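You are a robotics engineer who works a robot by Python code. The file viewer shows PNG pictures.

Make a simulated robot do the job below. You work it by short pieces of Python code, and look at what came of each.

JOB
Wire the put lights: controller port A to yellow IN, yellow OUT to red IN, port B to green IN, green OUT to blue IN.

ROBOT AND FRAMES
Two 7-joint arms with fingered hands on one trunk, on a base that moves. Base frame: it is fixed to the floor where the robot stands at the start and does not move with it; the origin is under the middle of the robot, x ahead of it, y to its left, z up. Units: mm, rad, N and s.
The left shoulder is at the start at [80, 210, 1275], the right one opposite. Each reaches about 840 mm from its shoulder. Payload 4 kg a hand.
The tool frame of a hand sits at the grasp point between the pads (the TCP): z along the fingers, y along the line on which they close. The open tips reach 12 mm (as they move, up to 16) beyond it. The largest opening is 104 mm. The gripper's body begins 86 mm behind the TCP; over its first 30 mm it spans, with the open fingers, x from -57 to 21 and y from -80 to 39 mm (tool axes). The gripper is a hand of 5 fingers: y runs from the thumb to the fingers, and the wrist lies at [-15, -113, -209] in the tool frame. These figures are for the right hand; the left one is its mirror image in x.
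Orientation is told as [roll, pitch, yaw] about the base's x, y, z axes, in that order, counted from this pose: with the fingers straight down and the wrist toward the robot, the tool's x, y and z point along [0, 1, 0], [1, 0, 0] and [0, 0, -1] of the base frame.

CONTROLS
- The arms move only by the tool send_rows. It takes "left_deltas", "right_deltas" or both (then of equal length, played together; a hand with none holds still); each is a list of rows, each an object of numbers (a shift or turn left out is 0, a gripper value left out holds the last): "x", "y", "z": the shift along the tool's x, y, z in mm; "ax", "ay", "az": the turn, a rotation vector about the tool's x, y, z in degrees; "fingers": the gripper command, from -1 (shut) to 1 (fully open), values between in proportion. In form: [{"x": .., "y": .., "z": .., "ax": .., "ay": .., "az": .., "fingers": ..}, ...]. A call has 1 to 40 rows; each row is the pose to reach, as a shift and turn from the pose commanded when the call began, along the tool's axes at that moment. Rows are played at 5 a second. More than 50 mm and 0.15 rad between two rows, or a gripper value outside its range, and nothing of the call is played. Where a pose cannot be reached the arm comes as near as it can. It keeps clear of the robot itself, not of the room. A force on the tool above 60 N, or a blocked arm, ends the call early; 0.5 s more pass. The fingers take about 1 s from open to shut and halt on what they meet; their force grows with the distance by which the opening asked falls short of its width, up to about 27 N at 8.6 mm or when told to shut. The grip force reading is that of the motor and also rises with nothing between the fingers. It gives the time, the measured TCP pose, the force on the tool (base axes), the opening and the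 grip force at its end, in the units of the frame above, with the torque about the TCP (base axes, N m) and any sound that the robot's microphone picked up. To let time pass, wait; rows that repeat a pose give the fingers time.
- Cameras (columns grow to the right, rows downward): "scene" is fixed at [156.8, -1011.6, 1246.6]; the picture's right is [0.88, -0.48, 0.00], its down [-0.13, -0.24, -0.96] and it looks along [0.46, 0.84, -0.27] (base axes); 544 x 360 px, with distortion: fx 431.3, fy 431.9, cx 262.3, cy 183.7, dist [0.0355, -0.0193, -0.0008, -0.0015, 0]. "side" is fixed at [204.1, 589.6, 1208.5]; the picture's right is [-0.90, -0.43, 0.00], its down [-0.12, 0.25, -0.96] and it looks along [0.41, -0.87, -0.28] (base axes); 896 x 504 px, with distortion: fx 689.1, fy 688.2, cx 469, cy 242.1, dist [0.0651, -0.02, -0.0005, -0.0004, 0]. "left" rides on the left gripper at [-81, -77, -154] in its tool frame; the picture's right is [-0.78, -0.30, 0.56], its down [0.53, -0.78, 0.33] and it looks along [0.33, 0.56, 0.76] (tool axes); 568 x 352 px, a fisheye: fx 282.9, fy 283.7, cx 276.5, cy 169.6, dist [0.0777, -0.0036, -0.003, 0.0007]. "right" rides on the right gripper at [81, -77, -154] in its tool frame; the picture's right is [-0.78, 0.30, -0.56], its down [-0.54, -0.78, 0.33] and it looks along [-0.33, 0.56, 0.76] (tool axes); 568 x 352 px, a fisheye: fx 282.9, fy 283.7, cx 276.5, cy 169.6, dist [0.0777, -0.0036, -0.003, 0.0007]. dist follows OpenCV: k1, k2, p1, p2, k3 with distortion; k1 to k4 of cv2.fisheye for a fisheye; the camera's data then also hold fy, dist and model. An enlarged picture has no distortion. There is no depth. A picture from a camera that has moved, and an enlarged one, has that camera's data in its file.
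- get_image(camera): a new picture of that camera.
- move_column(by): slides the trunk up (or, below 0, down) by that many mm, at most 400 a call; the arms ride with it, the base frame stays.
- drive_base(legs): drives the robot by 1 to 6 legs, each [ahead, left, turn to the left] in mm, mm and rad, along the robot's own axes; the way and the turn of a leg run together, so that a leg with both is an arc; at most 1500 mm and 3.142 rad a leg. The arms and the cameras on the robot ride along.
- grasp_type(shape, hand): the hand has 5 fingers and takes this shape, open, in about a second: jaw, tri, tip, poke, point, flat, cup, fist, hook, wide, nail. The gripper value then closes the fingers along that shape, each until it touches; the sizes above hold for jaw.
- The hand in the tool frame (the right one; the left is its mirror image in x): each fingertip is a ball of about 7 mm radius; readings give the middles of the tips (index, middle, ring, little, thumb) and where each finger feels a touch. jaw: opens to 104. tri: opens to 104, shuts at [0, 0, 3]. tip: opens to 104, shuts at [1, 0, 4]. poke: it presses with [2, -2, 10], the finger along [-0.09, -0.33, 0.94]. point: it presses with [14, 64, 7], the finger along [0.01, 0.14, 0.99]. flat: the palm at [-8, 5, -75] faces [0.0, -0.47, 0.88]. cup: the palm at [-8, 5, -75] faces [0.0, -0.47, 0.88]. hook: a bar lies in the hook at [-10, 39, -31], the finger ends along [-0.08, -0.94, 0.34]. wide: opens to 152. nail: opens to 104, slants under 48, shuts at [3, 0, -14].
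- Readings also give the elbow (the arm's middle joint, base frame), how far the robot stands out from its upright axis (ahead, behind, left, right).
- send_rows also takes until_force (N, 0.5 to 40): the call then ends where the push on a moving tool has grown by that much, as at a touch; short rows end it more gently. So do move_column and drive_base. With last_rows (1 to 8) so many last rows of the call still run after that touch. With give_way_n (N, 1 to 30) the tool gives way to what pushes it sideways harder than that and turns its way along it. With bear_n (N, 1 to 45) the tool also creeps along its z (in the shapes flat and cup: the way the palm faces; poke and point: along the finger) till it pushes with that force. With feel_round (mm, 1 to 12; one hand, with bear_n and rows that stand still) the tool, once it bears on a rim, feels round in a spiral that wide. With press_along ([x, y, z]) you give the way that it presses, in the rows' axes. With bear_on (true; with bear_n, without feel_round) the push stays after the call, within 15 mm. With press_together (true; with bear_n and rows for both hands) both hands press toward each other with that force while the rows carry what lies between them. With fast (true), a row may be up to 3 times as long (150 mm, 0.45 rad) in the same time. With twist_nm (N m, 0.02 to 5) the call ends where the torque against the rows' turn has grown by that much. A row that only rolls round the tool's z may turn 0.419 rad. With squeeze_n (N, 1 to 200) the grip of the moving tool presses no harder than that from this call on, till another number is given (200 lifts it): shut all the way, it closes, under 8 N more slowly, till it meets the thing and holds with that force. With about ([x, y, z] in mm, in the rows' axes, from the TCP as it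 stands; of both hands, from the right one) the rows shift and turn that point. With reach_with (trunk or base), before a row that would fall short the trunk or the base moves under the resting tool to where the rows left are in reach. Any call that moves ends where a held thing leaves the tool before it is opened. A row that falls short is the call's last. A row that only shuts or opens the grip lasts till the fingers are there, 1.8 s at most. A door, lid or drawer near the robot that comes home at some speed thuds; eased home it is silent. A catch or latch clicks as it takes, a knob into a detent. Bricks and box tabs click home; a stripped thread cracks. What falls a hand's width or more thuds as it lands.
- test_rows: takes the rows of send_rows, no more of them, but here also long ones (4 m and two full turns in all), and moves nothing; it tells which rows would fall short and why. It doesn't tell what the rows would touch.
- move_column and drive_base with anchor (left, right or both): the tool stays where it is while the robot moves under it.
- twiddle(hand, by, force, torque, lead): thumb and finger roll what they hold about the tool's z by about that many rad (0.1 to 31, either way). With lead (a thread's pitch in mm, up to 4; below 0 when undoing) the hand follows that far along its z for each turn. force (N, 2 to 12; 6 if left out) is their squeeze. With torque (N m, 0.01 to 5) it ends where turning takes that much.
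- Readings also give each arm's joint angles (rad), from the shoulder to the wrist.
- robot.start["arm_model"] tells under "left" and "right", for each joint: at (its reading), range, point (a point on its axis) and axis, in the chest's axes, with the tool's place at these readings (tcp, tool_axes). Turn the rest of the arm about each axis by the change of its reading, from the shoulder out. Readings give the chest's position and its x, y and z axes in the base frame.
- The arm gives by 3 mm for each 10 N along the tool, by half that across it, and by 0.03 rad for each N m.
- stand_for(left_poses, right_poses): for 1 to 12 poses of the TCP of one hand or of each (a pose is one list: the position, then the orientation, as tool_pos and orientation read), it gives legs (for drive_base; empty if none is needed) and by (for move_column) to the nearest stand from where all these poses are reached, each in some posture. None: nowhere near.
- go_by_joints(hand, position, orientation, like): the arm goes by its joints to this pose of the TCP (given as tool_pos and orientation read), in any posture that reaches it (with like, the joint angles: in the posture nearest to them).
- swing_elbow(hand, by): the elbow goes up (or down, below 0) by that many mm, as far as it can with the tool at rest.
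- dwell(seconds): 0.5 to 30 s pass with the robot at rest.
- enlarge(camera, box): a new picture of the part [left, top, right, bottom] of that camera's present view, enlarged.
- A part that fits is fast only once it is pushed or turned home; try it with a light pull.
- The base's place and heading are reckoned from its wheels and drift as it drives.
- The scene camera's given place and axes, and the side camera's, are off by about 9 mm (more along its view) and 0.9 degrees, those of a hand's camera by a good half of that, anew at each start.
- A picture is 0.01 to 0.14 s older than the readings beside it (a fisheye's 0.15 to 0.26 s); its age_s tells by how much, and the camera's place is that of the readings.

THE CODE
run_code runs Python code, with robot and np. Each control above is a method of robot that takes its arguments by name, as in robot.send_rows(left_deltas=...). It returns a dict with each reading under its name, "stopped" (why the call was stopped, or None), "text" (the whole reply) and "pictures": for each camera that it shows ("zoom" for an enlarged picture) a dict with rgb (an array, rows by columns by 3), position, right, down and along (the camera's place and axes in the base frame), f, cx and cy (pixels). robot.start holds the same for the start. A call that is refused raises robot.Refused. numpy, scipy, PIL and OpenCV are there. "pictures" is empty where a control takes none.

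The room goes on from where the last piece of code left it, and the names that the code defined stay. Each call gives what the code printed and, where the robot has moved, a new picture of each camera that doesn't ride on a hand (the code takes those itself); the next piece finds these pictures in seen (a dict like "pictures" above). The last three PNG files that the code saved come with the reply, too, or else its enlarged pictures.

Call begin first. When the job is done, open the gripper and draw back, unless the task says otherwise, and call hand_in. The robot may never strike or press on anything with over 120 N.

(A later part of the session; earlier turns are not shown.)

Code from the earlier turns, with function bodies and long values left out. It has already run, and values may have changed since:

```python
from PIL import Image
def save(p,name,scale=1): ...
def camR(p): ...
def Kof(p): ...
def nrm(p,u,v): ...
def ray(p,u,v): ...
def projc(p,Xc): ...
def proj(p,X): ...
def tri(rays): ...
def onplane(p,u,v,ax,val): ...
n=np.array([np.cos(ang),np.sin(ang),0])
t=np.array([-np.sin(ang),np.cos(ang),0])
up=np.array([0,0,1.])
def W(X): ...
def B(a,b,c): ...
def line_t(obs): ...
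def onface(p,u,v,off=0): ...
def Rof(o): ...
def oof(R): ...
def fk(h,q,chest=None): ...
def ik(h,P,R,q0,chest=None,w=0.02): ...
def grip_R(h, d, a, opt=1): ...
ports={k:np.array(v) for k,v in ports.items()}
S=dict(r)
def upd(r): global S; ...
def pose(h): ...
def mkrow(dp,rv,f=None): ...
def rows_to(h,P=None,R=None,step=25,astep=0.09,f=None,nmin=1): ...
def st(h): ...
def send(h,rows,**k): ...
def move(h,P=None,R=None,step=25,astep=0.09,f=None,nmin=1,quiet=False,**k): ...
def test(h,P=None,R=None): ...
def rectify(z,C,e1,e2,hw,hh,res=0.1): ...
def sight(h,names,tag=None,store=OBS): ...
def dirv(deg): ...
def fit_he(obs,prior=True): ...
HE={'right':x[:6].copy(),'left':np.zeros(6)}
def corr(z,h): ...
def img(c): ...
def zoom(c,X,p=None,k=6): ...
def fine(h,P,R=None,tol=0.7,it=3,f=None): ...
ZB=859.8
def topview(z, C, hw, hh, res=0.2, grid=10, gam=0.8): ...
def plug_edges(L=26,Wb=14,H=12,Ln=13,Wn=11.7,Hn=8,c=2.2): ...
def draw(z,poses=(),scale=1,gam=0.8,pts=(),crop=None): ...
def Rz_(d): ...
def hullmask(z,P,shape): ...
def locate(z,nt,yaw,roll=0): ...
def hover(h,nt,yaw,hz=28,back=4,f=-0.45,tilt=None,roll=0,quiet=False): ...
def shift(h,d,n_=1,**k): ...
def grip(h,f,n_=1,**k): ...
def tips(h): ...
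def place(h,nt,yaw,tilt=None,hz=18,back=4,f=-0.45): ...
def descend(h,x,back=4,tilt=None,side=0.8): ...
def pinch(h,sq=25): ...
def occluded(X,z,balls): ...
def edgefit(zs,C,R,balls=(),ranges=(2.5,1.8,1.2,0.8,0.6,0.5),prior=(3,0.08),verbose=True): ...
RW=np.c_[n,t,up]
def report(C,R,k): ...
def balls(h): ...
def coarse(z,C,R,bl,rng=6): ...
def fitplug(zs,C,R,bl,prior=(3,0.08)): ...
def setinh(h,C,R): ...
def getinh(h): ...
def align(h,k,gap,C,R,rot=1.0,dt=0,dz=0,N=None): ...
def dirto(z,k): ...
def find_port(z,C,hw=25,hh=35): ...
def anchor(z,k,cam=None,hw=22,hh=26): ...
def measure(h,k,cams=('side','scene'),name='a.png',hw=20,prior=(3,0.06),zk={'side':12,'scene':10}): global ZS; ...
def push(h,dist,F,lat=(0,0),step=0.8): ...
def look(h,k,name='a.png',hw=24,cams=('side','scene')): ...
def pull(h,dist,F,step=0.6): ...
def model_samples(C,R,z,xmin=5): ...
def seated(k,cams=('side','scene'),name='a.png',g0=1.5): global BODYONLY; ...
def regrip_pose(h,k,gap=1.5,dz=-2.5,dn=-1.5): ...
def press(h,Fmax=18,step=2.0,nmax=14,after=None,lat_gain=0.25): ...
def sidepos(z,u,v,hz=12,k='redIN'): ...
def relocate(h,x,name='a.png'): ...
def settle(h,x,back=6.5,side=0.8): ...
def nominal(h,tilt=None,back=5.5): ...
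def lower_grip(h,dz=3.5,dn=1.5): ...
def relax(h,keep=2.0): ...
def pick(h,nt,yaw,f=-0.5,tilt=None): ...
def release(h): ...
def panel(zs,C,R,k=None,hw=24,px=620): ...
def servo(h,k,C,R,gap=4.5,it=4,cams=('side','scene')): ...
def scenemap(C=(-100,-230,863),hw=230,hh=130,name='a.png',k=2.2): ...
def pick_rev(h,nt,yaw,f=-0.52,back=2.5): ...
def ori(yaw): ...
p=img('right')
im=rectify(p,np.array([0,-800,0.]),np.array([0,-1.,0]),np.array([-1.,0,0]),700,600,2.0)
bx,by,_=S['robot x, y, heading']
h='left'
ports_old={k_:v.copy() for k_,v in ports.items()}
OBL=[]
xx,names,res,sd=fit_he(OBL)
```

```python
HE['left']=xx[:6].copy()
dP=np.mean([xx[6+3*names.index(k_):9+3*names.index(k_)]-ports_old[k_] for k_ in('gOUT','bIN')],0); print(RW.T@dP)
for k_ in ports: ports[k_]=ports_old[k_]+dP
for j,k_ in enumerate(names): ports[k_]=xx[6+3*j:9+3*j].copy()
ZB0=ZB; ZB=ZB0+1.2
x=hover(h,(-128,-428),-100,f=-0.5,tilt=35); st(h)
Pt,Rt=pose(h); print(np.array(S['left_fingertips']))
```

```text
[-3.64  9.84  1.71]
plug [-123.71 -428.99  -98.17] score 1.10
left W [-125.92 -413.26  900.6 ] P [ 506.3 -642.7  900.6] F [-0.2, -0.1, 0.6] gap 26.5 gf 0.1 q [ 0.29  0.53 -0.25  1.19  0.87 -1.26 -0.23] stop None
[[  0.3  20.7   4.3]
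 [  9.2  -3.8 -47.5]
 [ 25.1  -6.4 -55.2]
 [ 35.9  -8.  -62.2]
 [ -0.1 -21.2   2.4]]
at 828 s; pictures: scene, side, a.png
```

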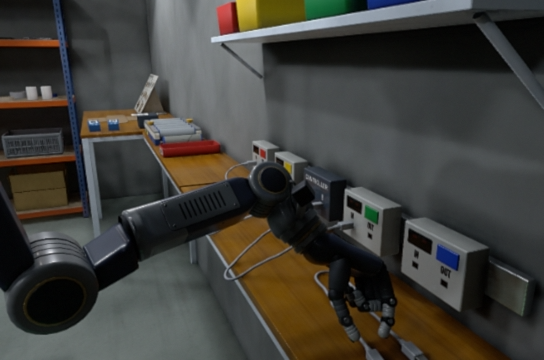

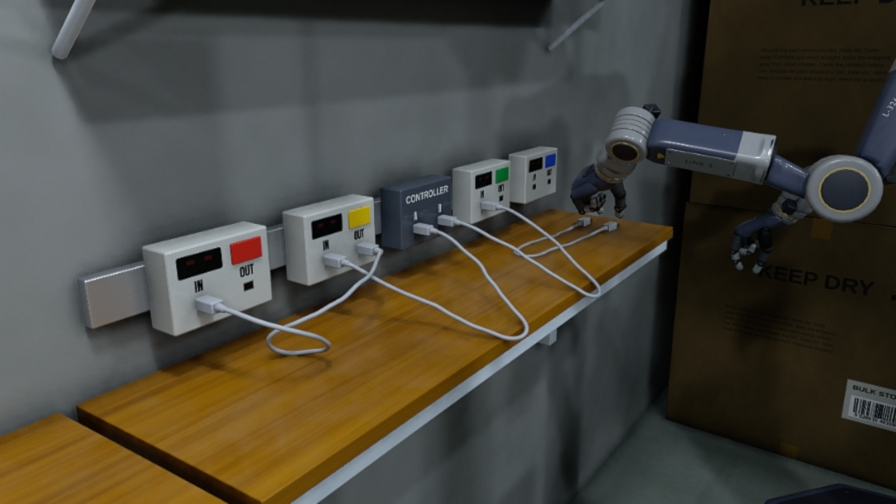

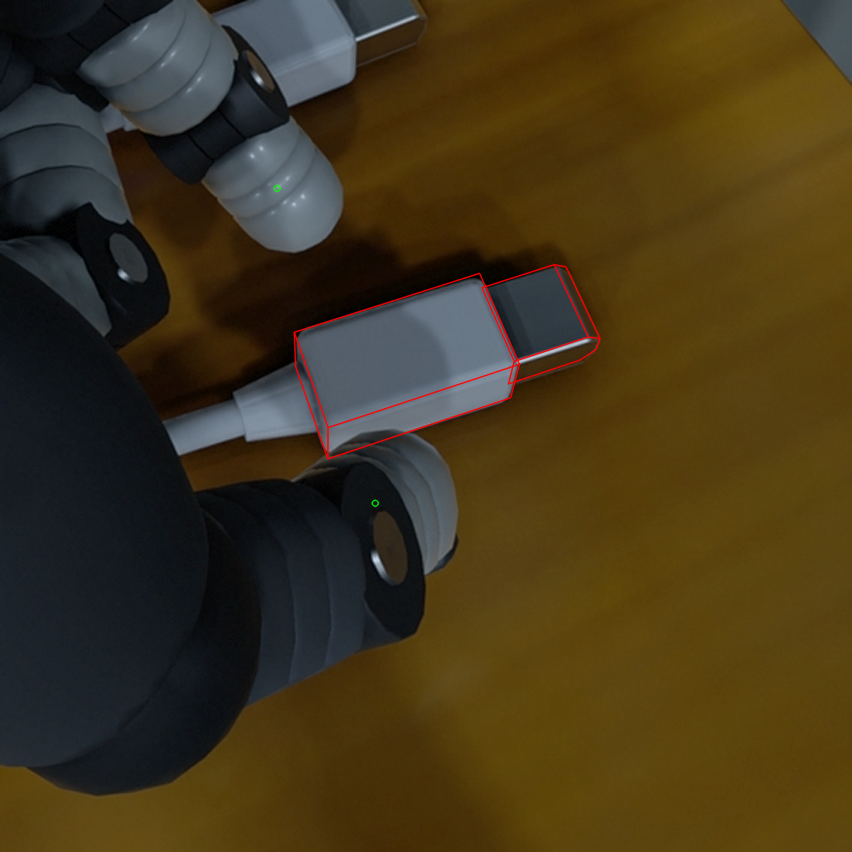

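```python
ok=descend(h,x,back=6,tilt=35); print(ok)
if ok:
    x=relocate(h,x); settle(h,x,back=6); pinch(h)
    Pt,Rt=pose(h); save(zoom(h,Pt,k=4),'b.png',1.3); save(zoom('side',Pt,k=10),'c.png')
st(h)
```

```text
move left err 4.1 0.000 stop stopped in row 7 (left hand): the force on the tool changed by as much as was asked; the commanded pose now lies on the row's line, as far along as the tool got
down [-120.94 -422.65  871.9 ] target [-122.07 -423.16  873.  ] touch None F [-0.4, -0.4, -0.2]
True
plug [-125.95 -429.56  -96.86] score 0.93 in tool [-2.26 -1.73  9.14]
z 872.7 touch [None, None, None, None, [4.8, -18.6, 12.7]]
z 873.7 lifts 5 touch [None, None, None, None, [5.5, -17.9, 11.9]]
tips [-0.9, 12.7, 3.9] [-2.2, -12.9, 2.7] touch [[-1.3, 8.4, 4.9], None, None, None, [-0.2, -8.0, 4.5]] gap 11.5 gf 3.0 F [0.1, -0.8, 0.9]
tips [-2.0, 12.2, 3.9] [-0.5, -11.9, 3.0] touch [[-0.7, 7.7, 4.1], None, None, None, [-1.8, -7.1, 3.4]] gap 11.9 gf 11.7 F [-0.2, -0.2, 0.2]
left W [-124.35 -423.54  871.5 ] P [ 506.4 -653.1  871.5] F [-0.2, -0.2, 0.2] gap 11.9 gf 11.7 q [ 0.27  0.48 -0.25  1.15  0.86 -1.16 -0.25] stop None
at 843 s; pictures: scene, side, a.png, b.png, c.png
```

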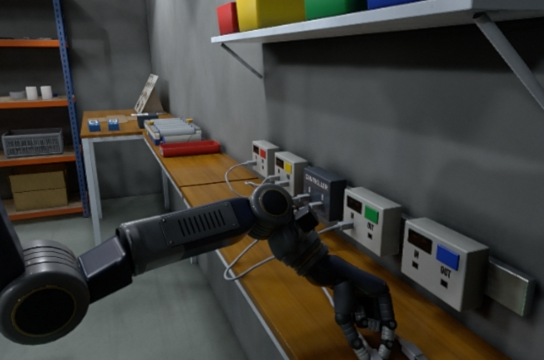

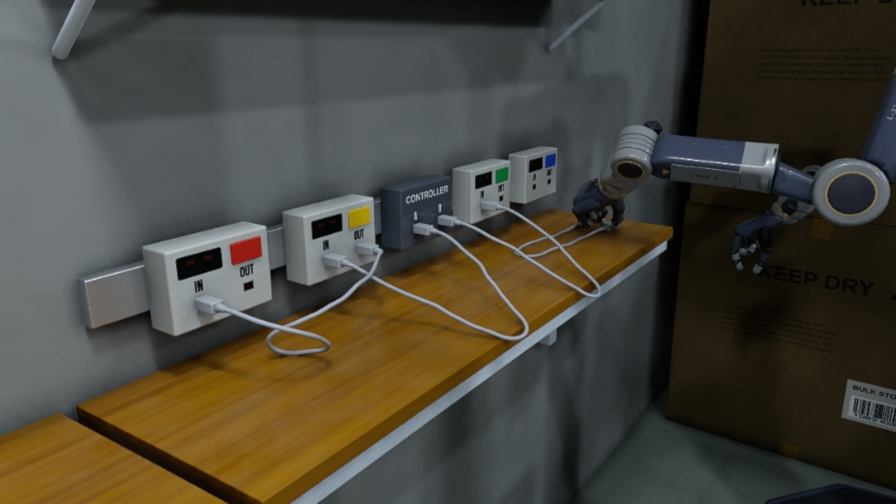

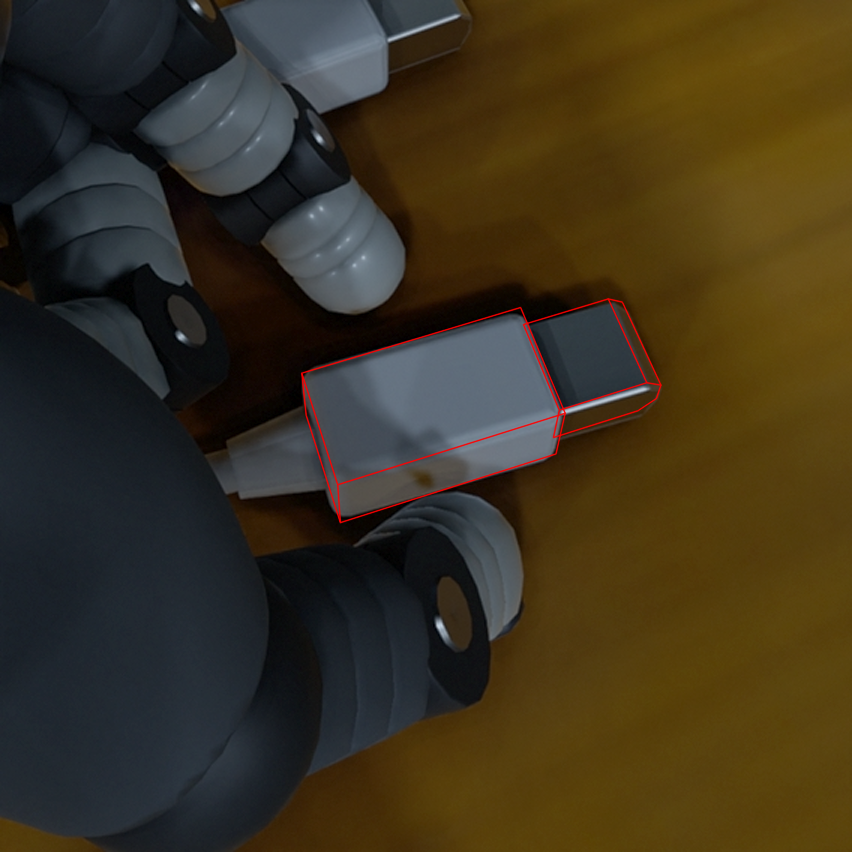

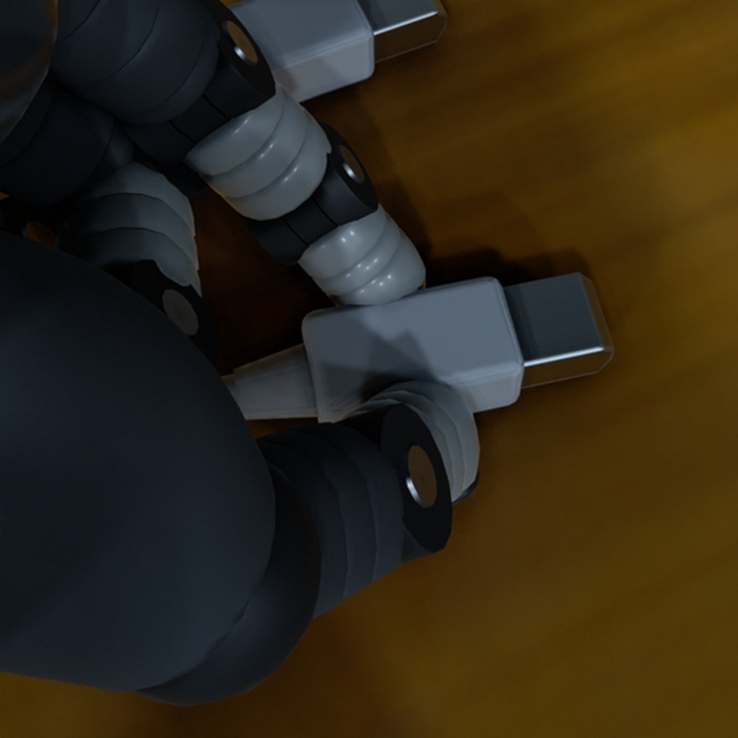

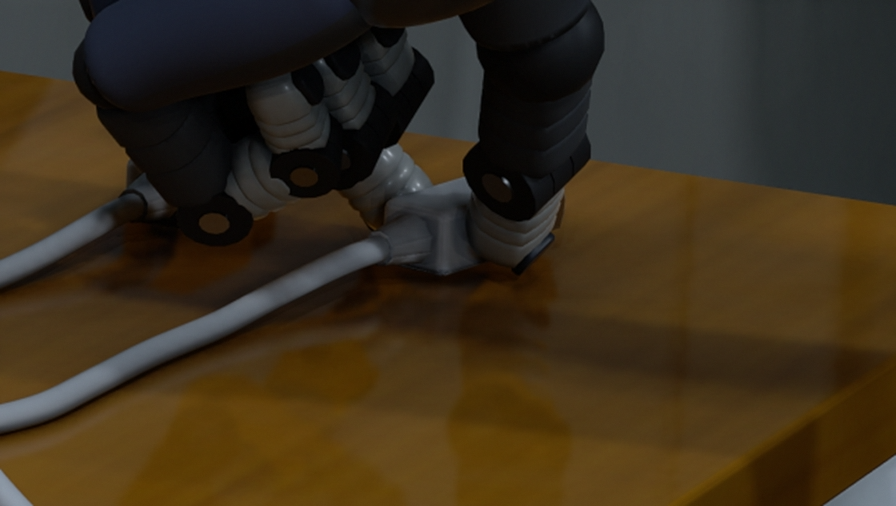

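```python
shift(h,up*15,4); tips(h)
move(h,B(-112,-420,915),grip_R(h,dirv(-75),35),step=8,astep=0.06); tips(h)
move(h,B(-95,-405,940),grip_R(h,dirv(-40),35),step=8,astep=0.06); tips(h); st(h)
save(zoom('side',B(-120,-320,880),k=4),'a.png',1.4); save(img(h),'b.png',1.8)
```

```text
tips [-2.0, 12.2, 3.9] [-0.5, -11.9, 3.0] touch [[-1.3, 7.9, 4.4], None, None, None, [-0.8, -6.5, 2.8]] gap 11.3 gf 11.2 F [-0.2, -0.8, -0.4]
  move left err 0.4 0.008 stop None
tips [-2.0, 12.2, 3.9] [-1.4, -12.9, 3.6] touch [[-1.4, 8.0, 4.1], None, None, None, [-1.6, -7.6, 2.2]] gap 11.0 gf 11.6 F [-0.4, 0.7, -0.4]
  move left err 1.0 0.010 stop None
tips [-2.0, 12.2, 3.9] [-2.0, -12.6, 2.2] touch [[-2.3, 7.9, 4.2], None, None, None, [-2.0, -7.1, 3.2]] gap 10.2 gf 11.4 F [0.7, 0.5, 0.6]
left W [ -94.09 -404.88  940.4 ] P [ 539.  -638.9  940.4] F [0.7, 0.5, 0.6] gap 10.2 gf 11.4 q [-0.04  0.34 -0.22  1.58 -0.23 -1.1   1.23] stop None
at 849 s; pictures: scene, side, a.png, b.png
```

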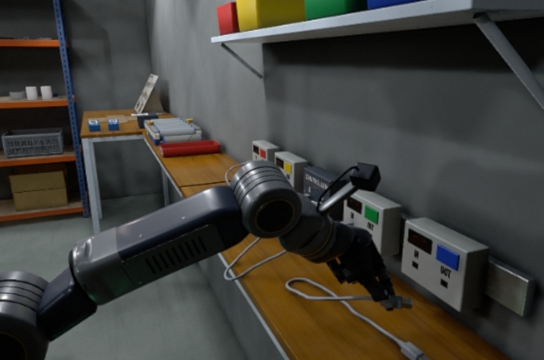

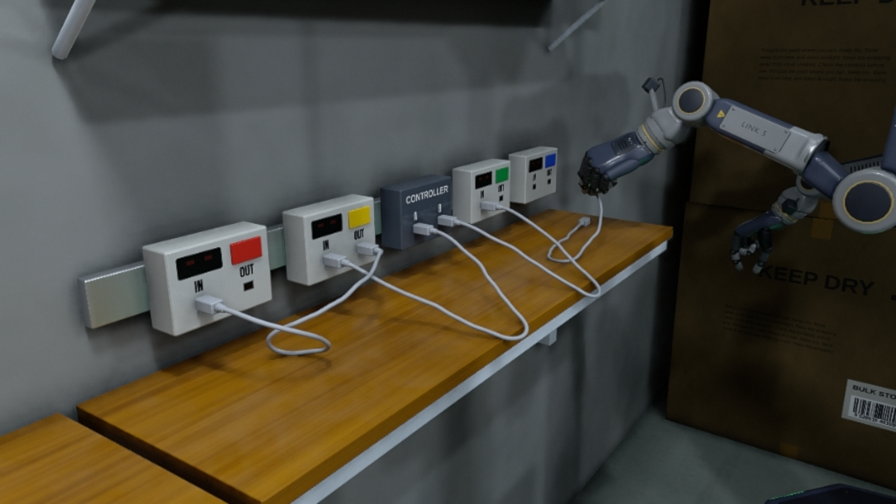

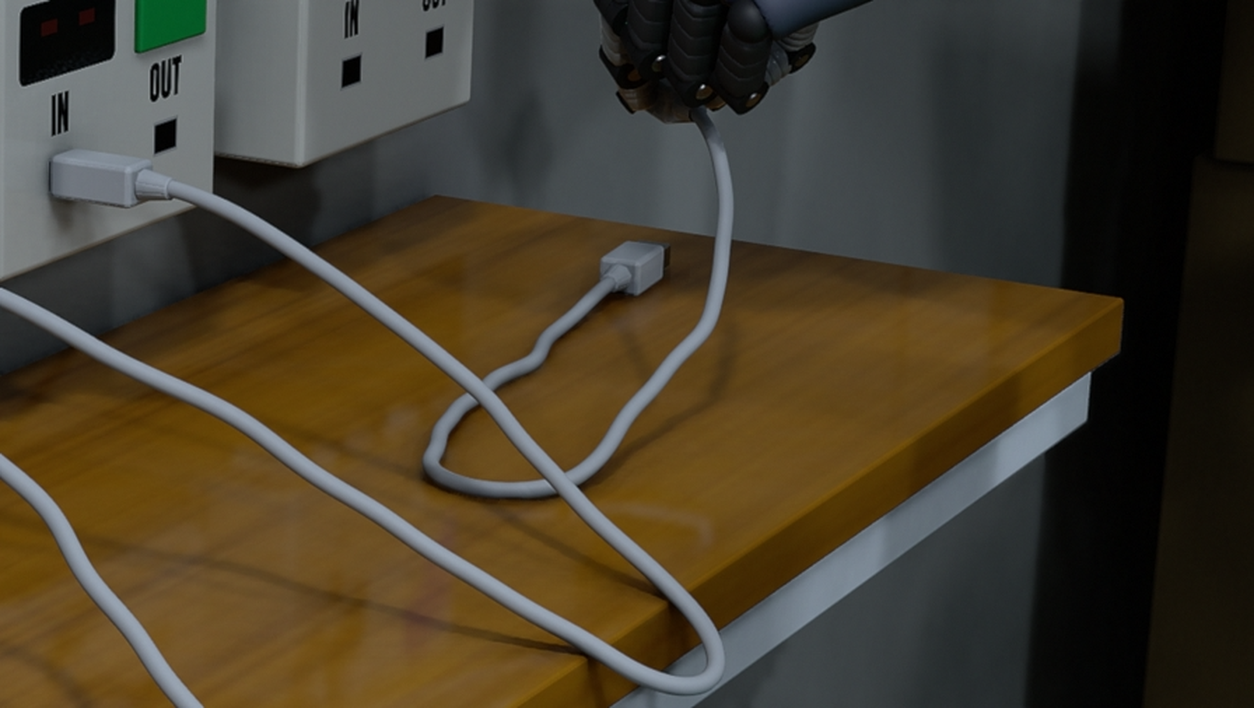

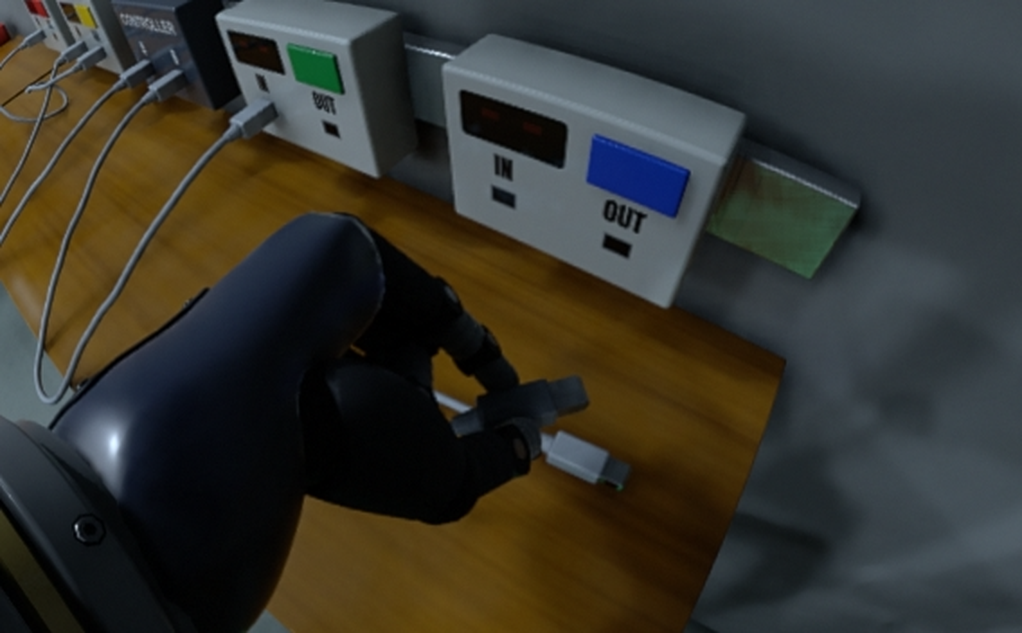

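```python
move(h,B(-85,-395,955),grip_R(h,dirv(0),35),step=8,astep=0.06); tips(h)
save(zoom('side',B(-120,-320,880),k=4),'a.png',1.2)
move(h,B(-80,-320,958),grip_R(h,dirv(3),35),step=8,astep=0.06); tips(h); st(h)
save(zoom('side',B(-120,-320,880),k=4),'b.png',1.2)
```

```text
move left err 2.5 0.003 stop None
tips [-2.0, 12.2, 3.9] [-2.0, -12.6, 2.2] touch [[-1.8, 8.3, 4.4], None, None, None, [-1.6, -6.9, 2.8]] gap 10.2 gf 11.0 F [-0.2, 0.3, -0.5]
  move left err 1.5 0.004 stop None
tips [-2.0, 12.2, 3.9] [-2.0, -12.6, 2.2] touch [[-2.2, 8.6, 4.8], None, None, None, [-1.9, -6.6, 2.9]] gap 10.2 gf 11.0 F [0.5, 0.4, 0.2]
left W [ -81.26 -320.72  957.8 ] P [ 563.6 -557.4  957.8] F [0.5, 0.4, 0.2] gap 10.2 gf 11.0 q [-0.18  0.56 -0.14  1.33 -0.69 -1.49  1.94] stop None
at 855 s; pictures: scene, side, a.png, b.png
```

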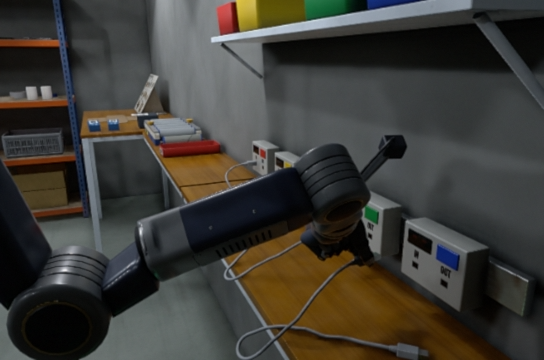

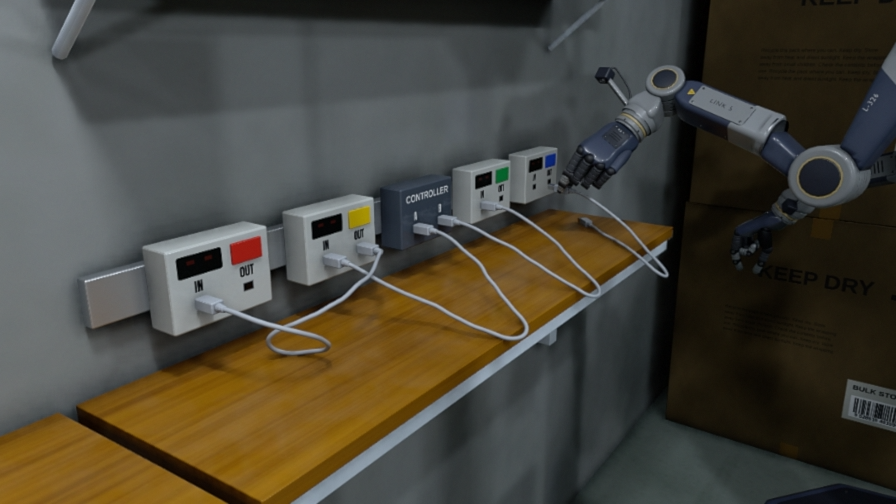

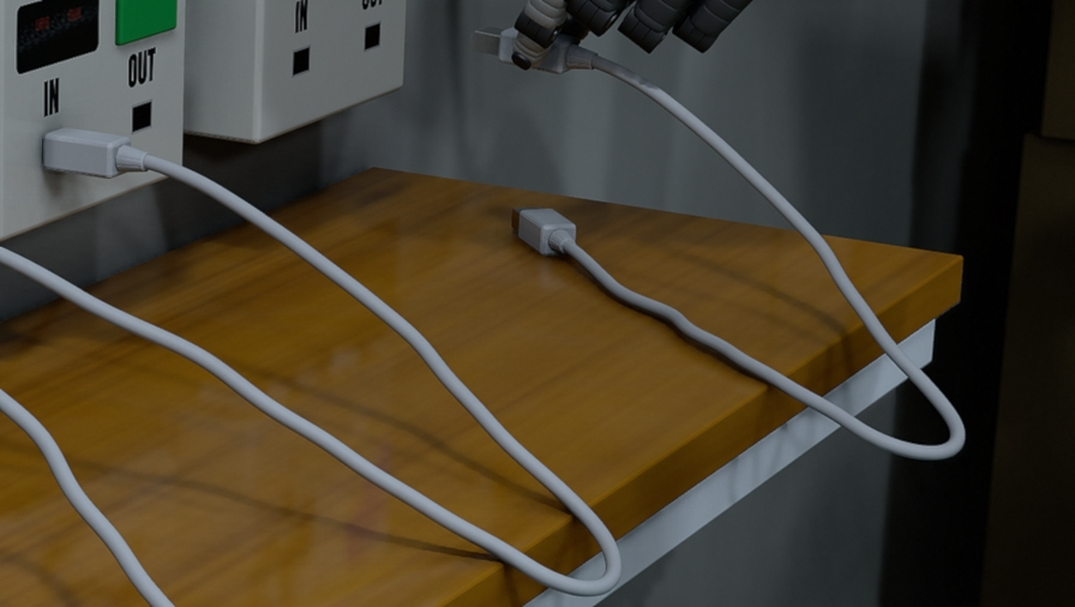

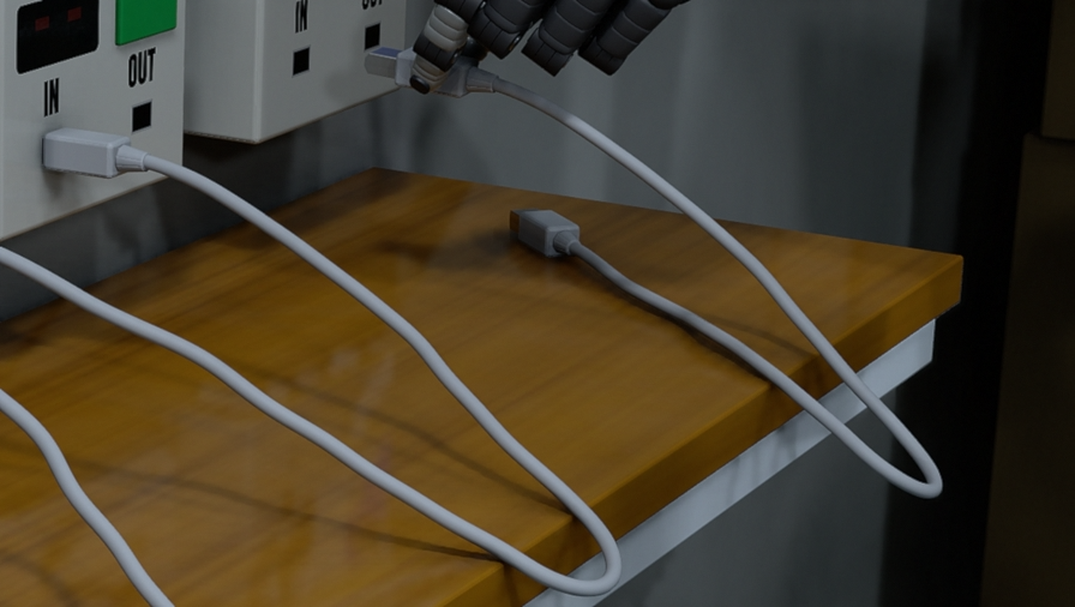

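```python
move(h,B(-76,-235,955),grip_R(h,dirv(0),35),step=8,astep=0.06); tips(h)
k='gOUT'
nominal(h,back=6.5); C,R=getinh(h); align(h,k,16,C,R); C,R=measure(h,k,cams=('side',),hw=24,prior=(4,0.1)); st(h)
look(h,k,name='b.png',hw=40)
save(zoom('side',B(-120,-320,880),k=4),'c.png',1.2)
```

```text
move left err 2.7 0.006 stop None
tips [-2.0, 12.2, 3.9] [-1.1, -11.1, 3.5] touch [[-1.8, 8.4, 4.3], None, None, None, [-2.0, -7.1, 3.7]] gap 10.1 gf 10.8 F [0.5, -0.2, -0.4]
ray miss [0.03 0.03] q 0.67
nose tip rel port (n,t,z) [-16.72   1.45   4.71] yaw,pitch(down+),roll [-1.4  -5.32 -2.49]
left W [ -53.47 -226.03  950.1 ] P [ 604.5 -467.6  950.1] F [-0.3, -0.5, -0.4] gap 9.8 gf 11.0 q [ 0.02  0.61 -0.11  1.22 -0.58 -1.25  1.75] stop None
at 861 s; pictures: scene, side, a.png, b.png, c.png
```

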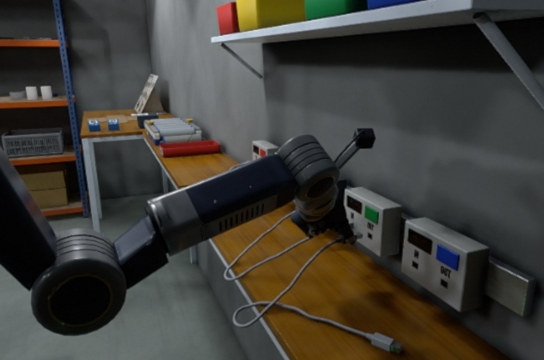

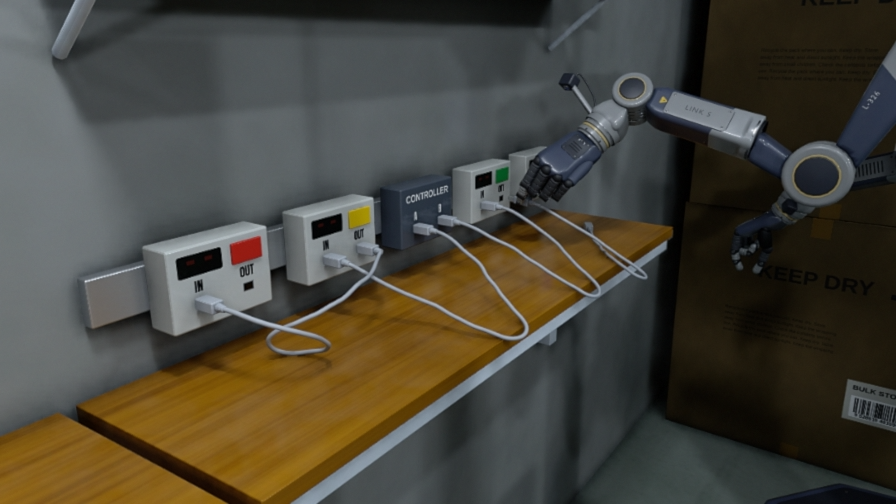

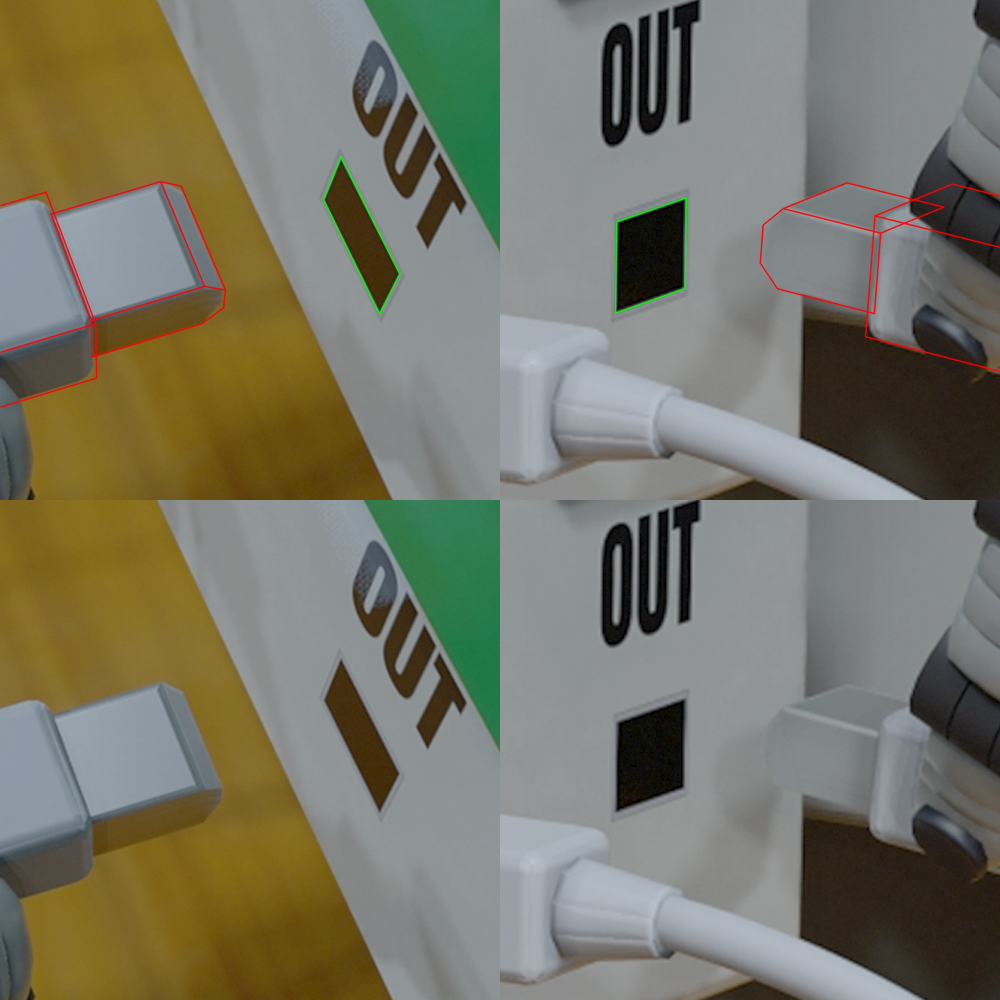

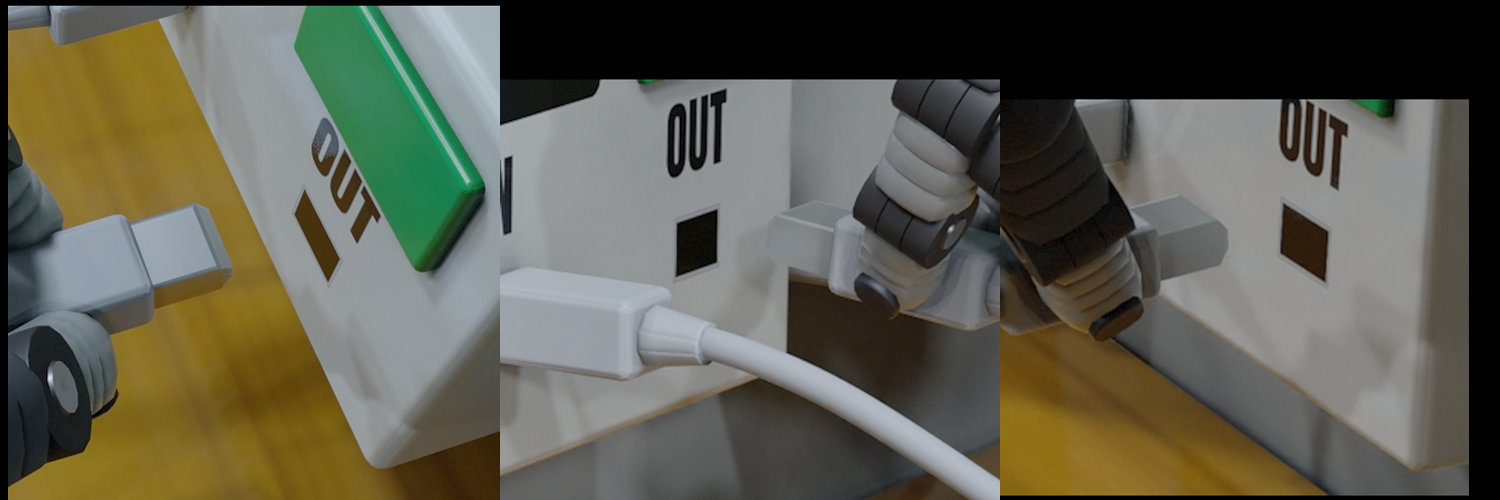

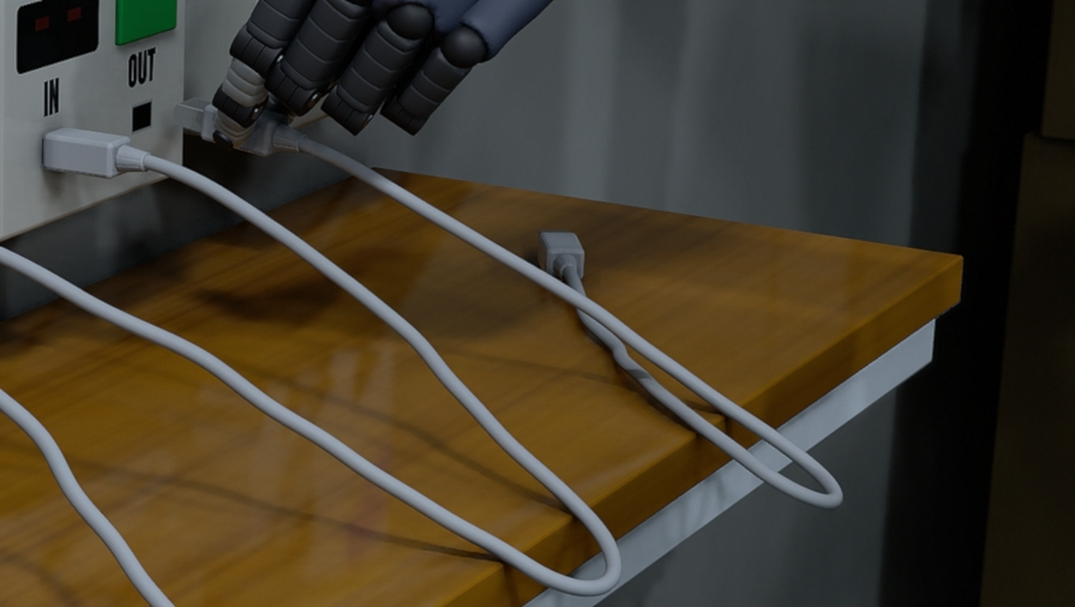

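```python
C,R=measure(h,k,hw=24,prior=(3,0.08))
C,R,e=servo(h,k,C,R); print(e)
if abs(e[1])<0.9 and abs(e[2])<1.2:
    push(h,-e[0]+5.5,4,lat=(-e[1]*0.7,-e[2]*0.7)); look(h,k,name='b.png')
```

```text
ray miss [0.06 0.16 0.2 ] q 0.70
nose tip rel port (n,t,z) [-16.71   1.32   4.42] yaw,pitch(down+),roll [-1.53 -5.32 -0.07]
ray miss [0.12 0.14 0.19] q 0.70
nose tip rel port (n,t,z) [-5.23  0.7   1.49] yaw,pitch(down+),roll [ 0.77 -2.07  0.41]
ray miss [0.05 0.07 0.1 ] q 0.74
nose tip rel port (n,t,z) [-4.47  0.65  0.3 ] yaw,pitch(down+),roll [ 0.59 -2.19 -0.  ]
ray miss [0.05 0.07 0.1 ] q 0.78
nose tip rel port (n,t,z) [-3.7  -0.17 -0.35] yaw,pitch(down+),roll [ 0.64 -2.5  -0.11]
[-3.7  -0.17 -0.35]
push [ -30.94 -229.58  949.5 ] F(n,t,z) [-2.04  0.11  0.2 ] gf 16.2 gap 9.5 | None
at 869 s; pictures: scene, side, a.png, b.png
```

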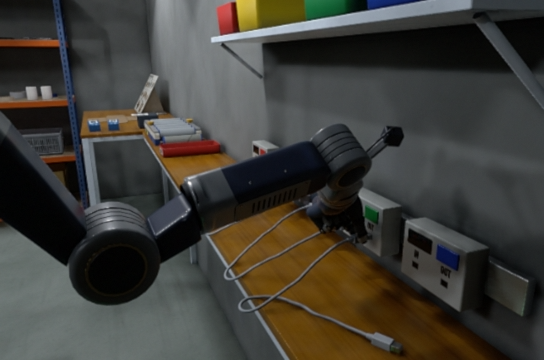

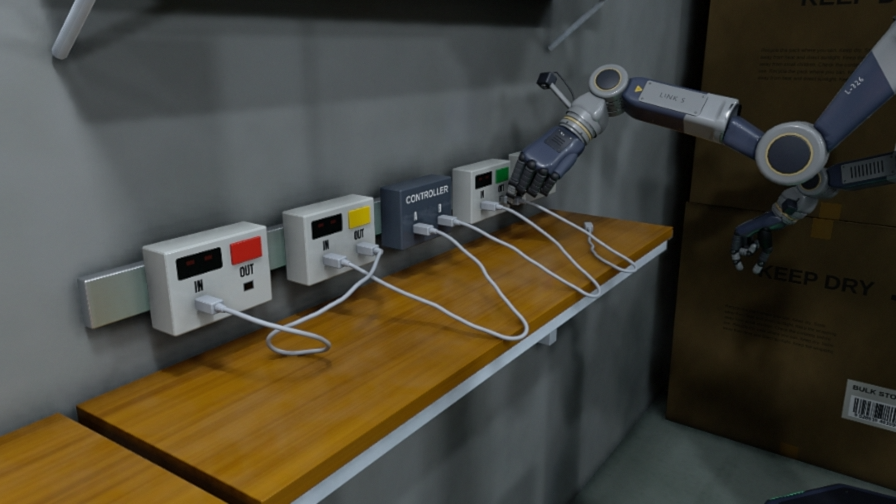

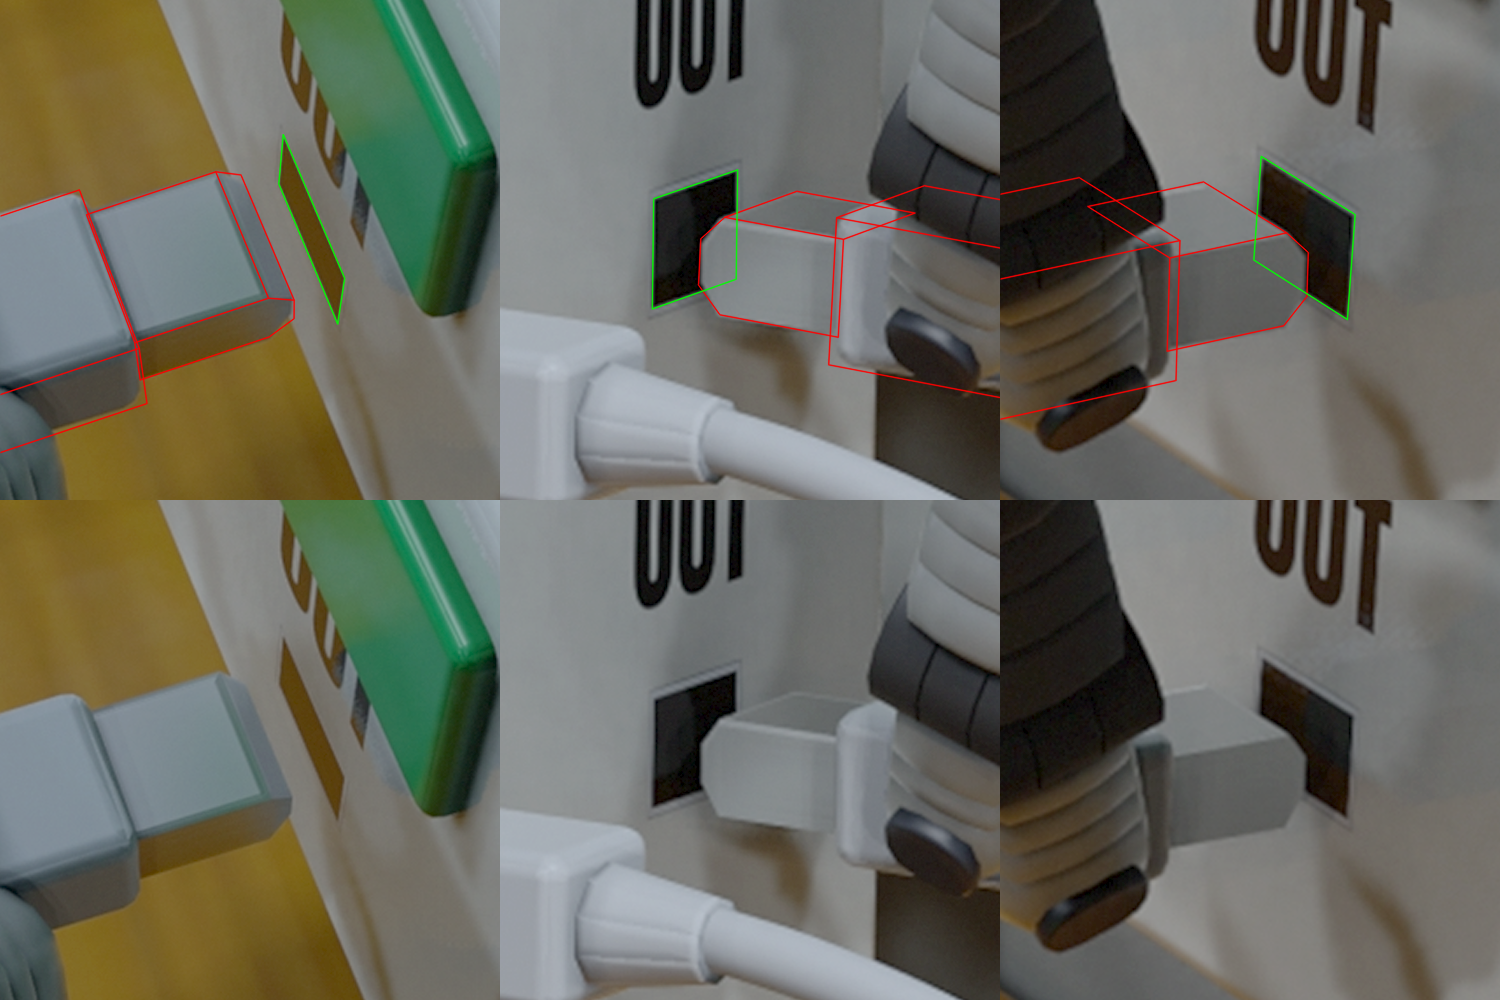

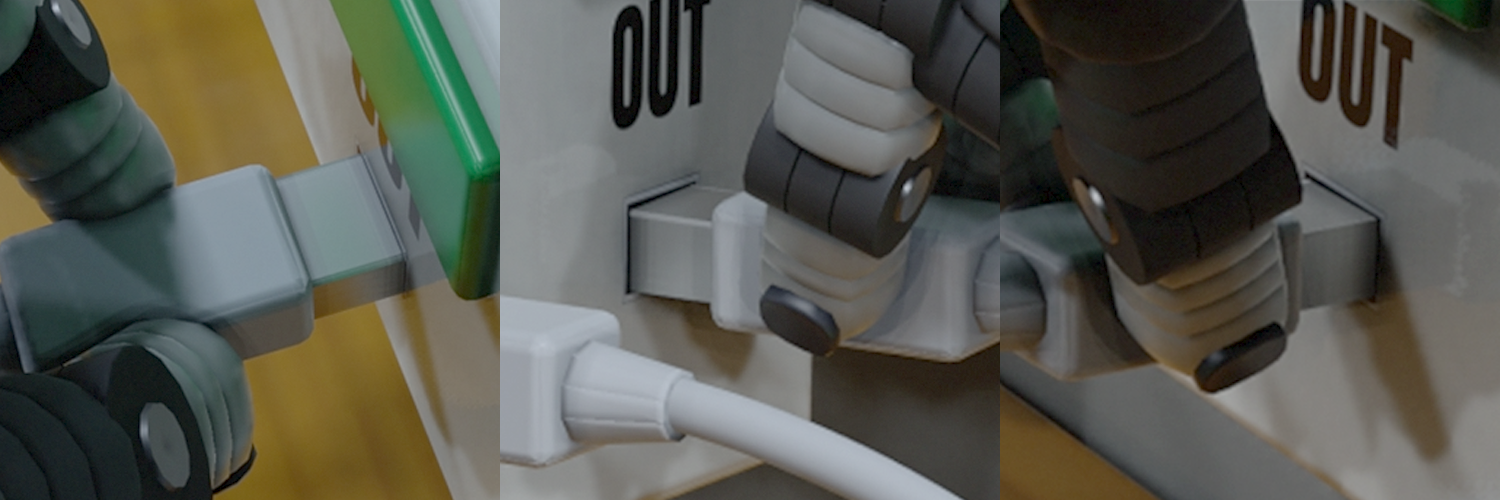

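```python
sn=press(h,11,2.1,9); look(h,k); st(h); print(sn); tips(h)
save(zoom('side',ports['gOUT']-n*20+up*25,k=8),'b.png',1.2); save(zoom(h,ports['gOUT']-n*15+up*30+t*10,k=2.2),'c.png',1.4)
```

```text
0 [ -29.12 -228.92  948.6 ] [-4.25  0.1   0.3 ] gap 9.4 [] 
1 [ -26.7  -228.88  949.1 ] [-4.33 -0.75  0.47] gap 8.4 [] 
2 [ -26.49 -228.95  948.9 ] [-5.27 -0.01  0.56] gap 8.4 [] 
3 [ -24.38 -228.14  948.4 ] [-7.07  0.06  0.91] gap 8.4 [] 
4 [ -23.76 -226.84  947.7 ] [-10.36  -0.09   1.63] gap 8.4 [] 
5 [ -23.35 -226.88  947.9 ] [-11.96  -0.86   1.44] gap 8.3 [] 
left W [ -23.35 -226.88  947.9 ] P [ 634.2 -472.7  947.9] F [-12.3, 0.6, 1.2] gap 8.3 gf 24.8 q [-0.01  0.81 -0.11  0.94 -0.59 -1.31  1.76] stop None
False
tips [-1.9, 12.3, 3.8] [1.5, -10.9, 2.2] touch [[-0.6, 8.8, 3.9], None, None, None, [0.4, -5.6, 2.8]] gap 8.3 gf 24.8 F [-12.3, 0.6, 1.2]
at 876 s; pictures: scene, side, a.png, b.png, c.png
```

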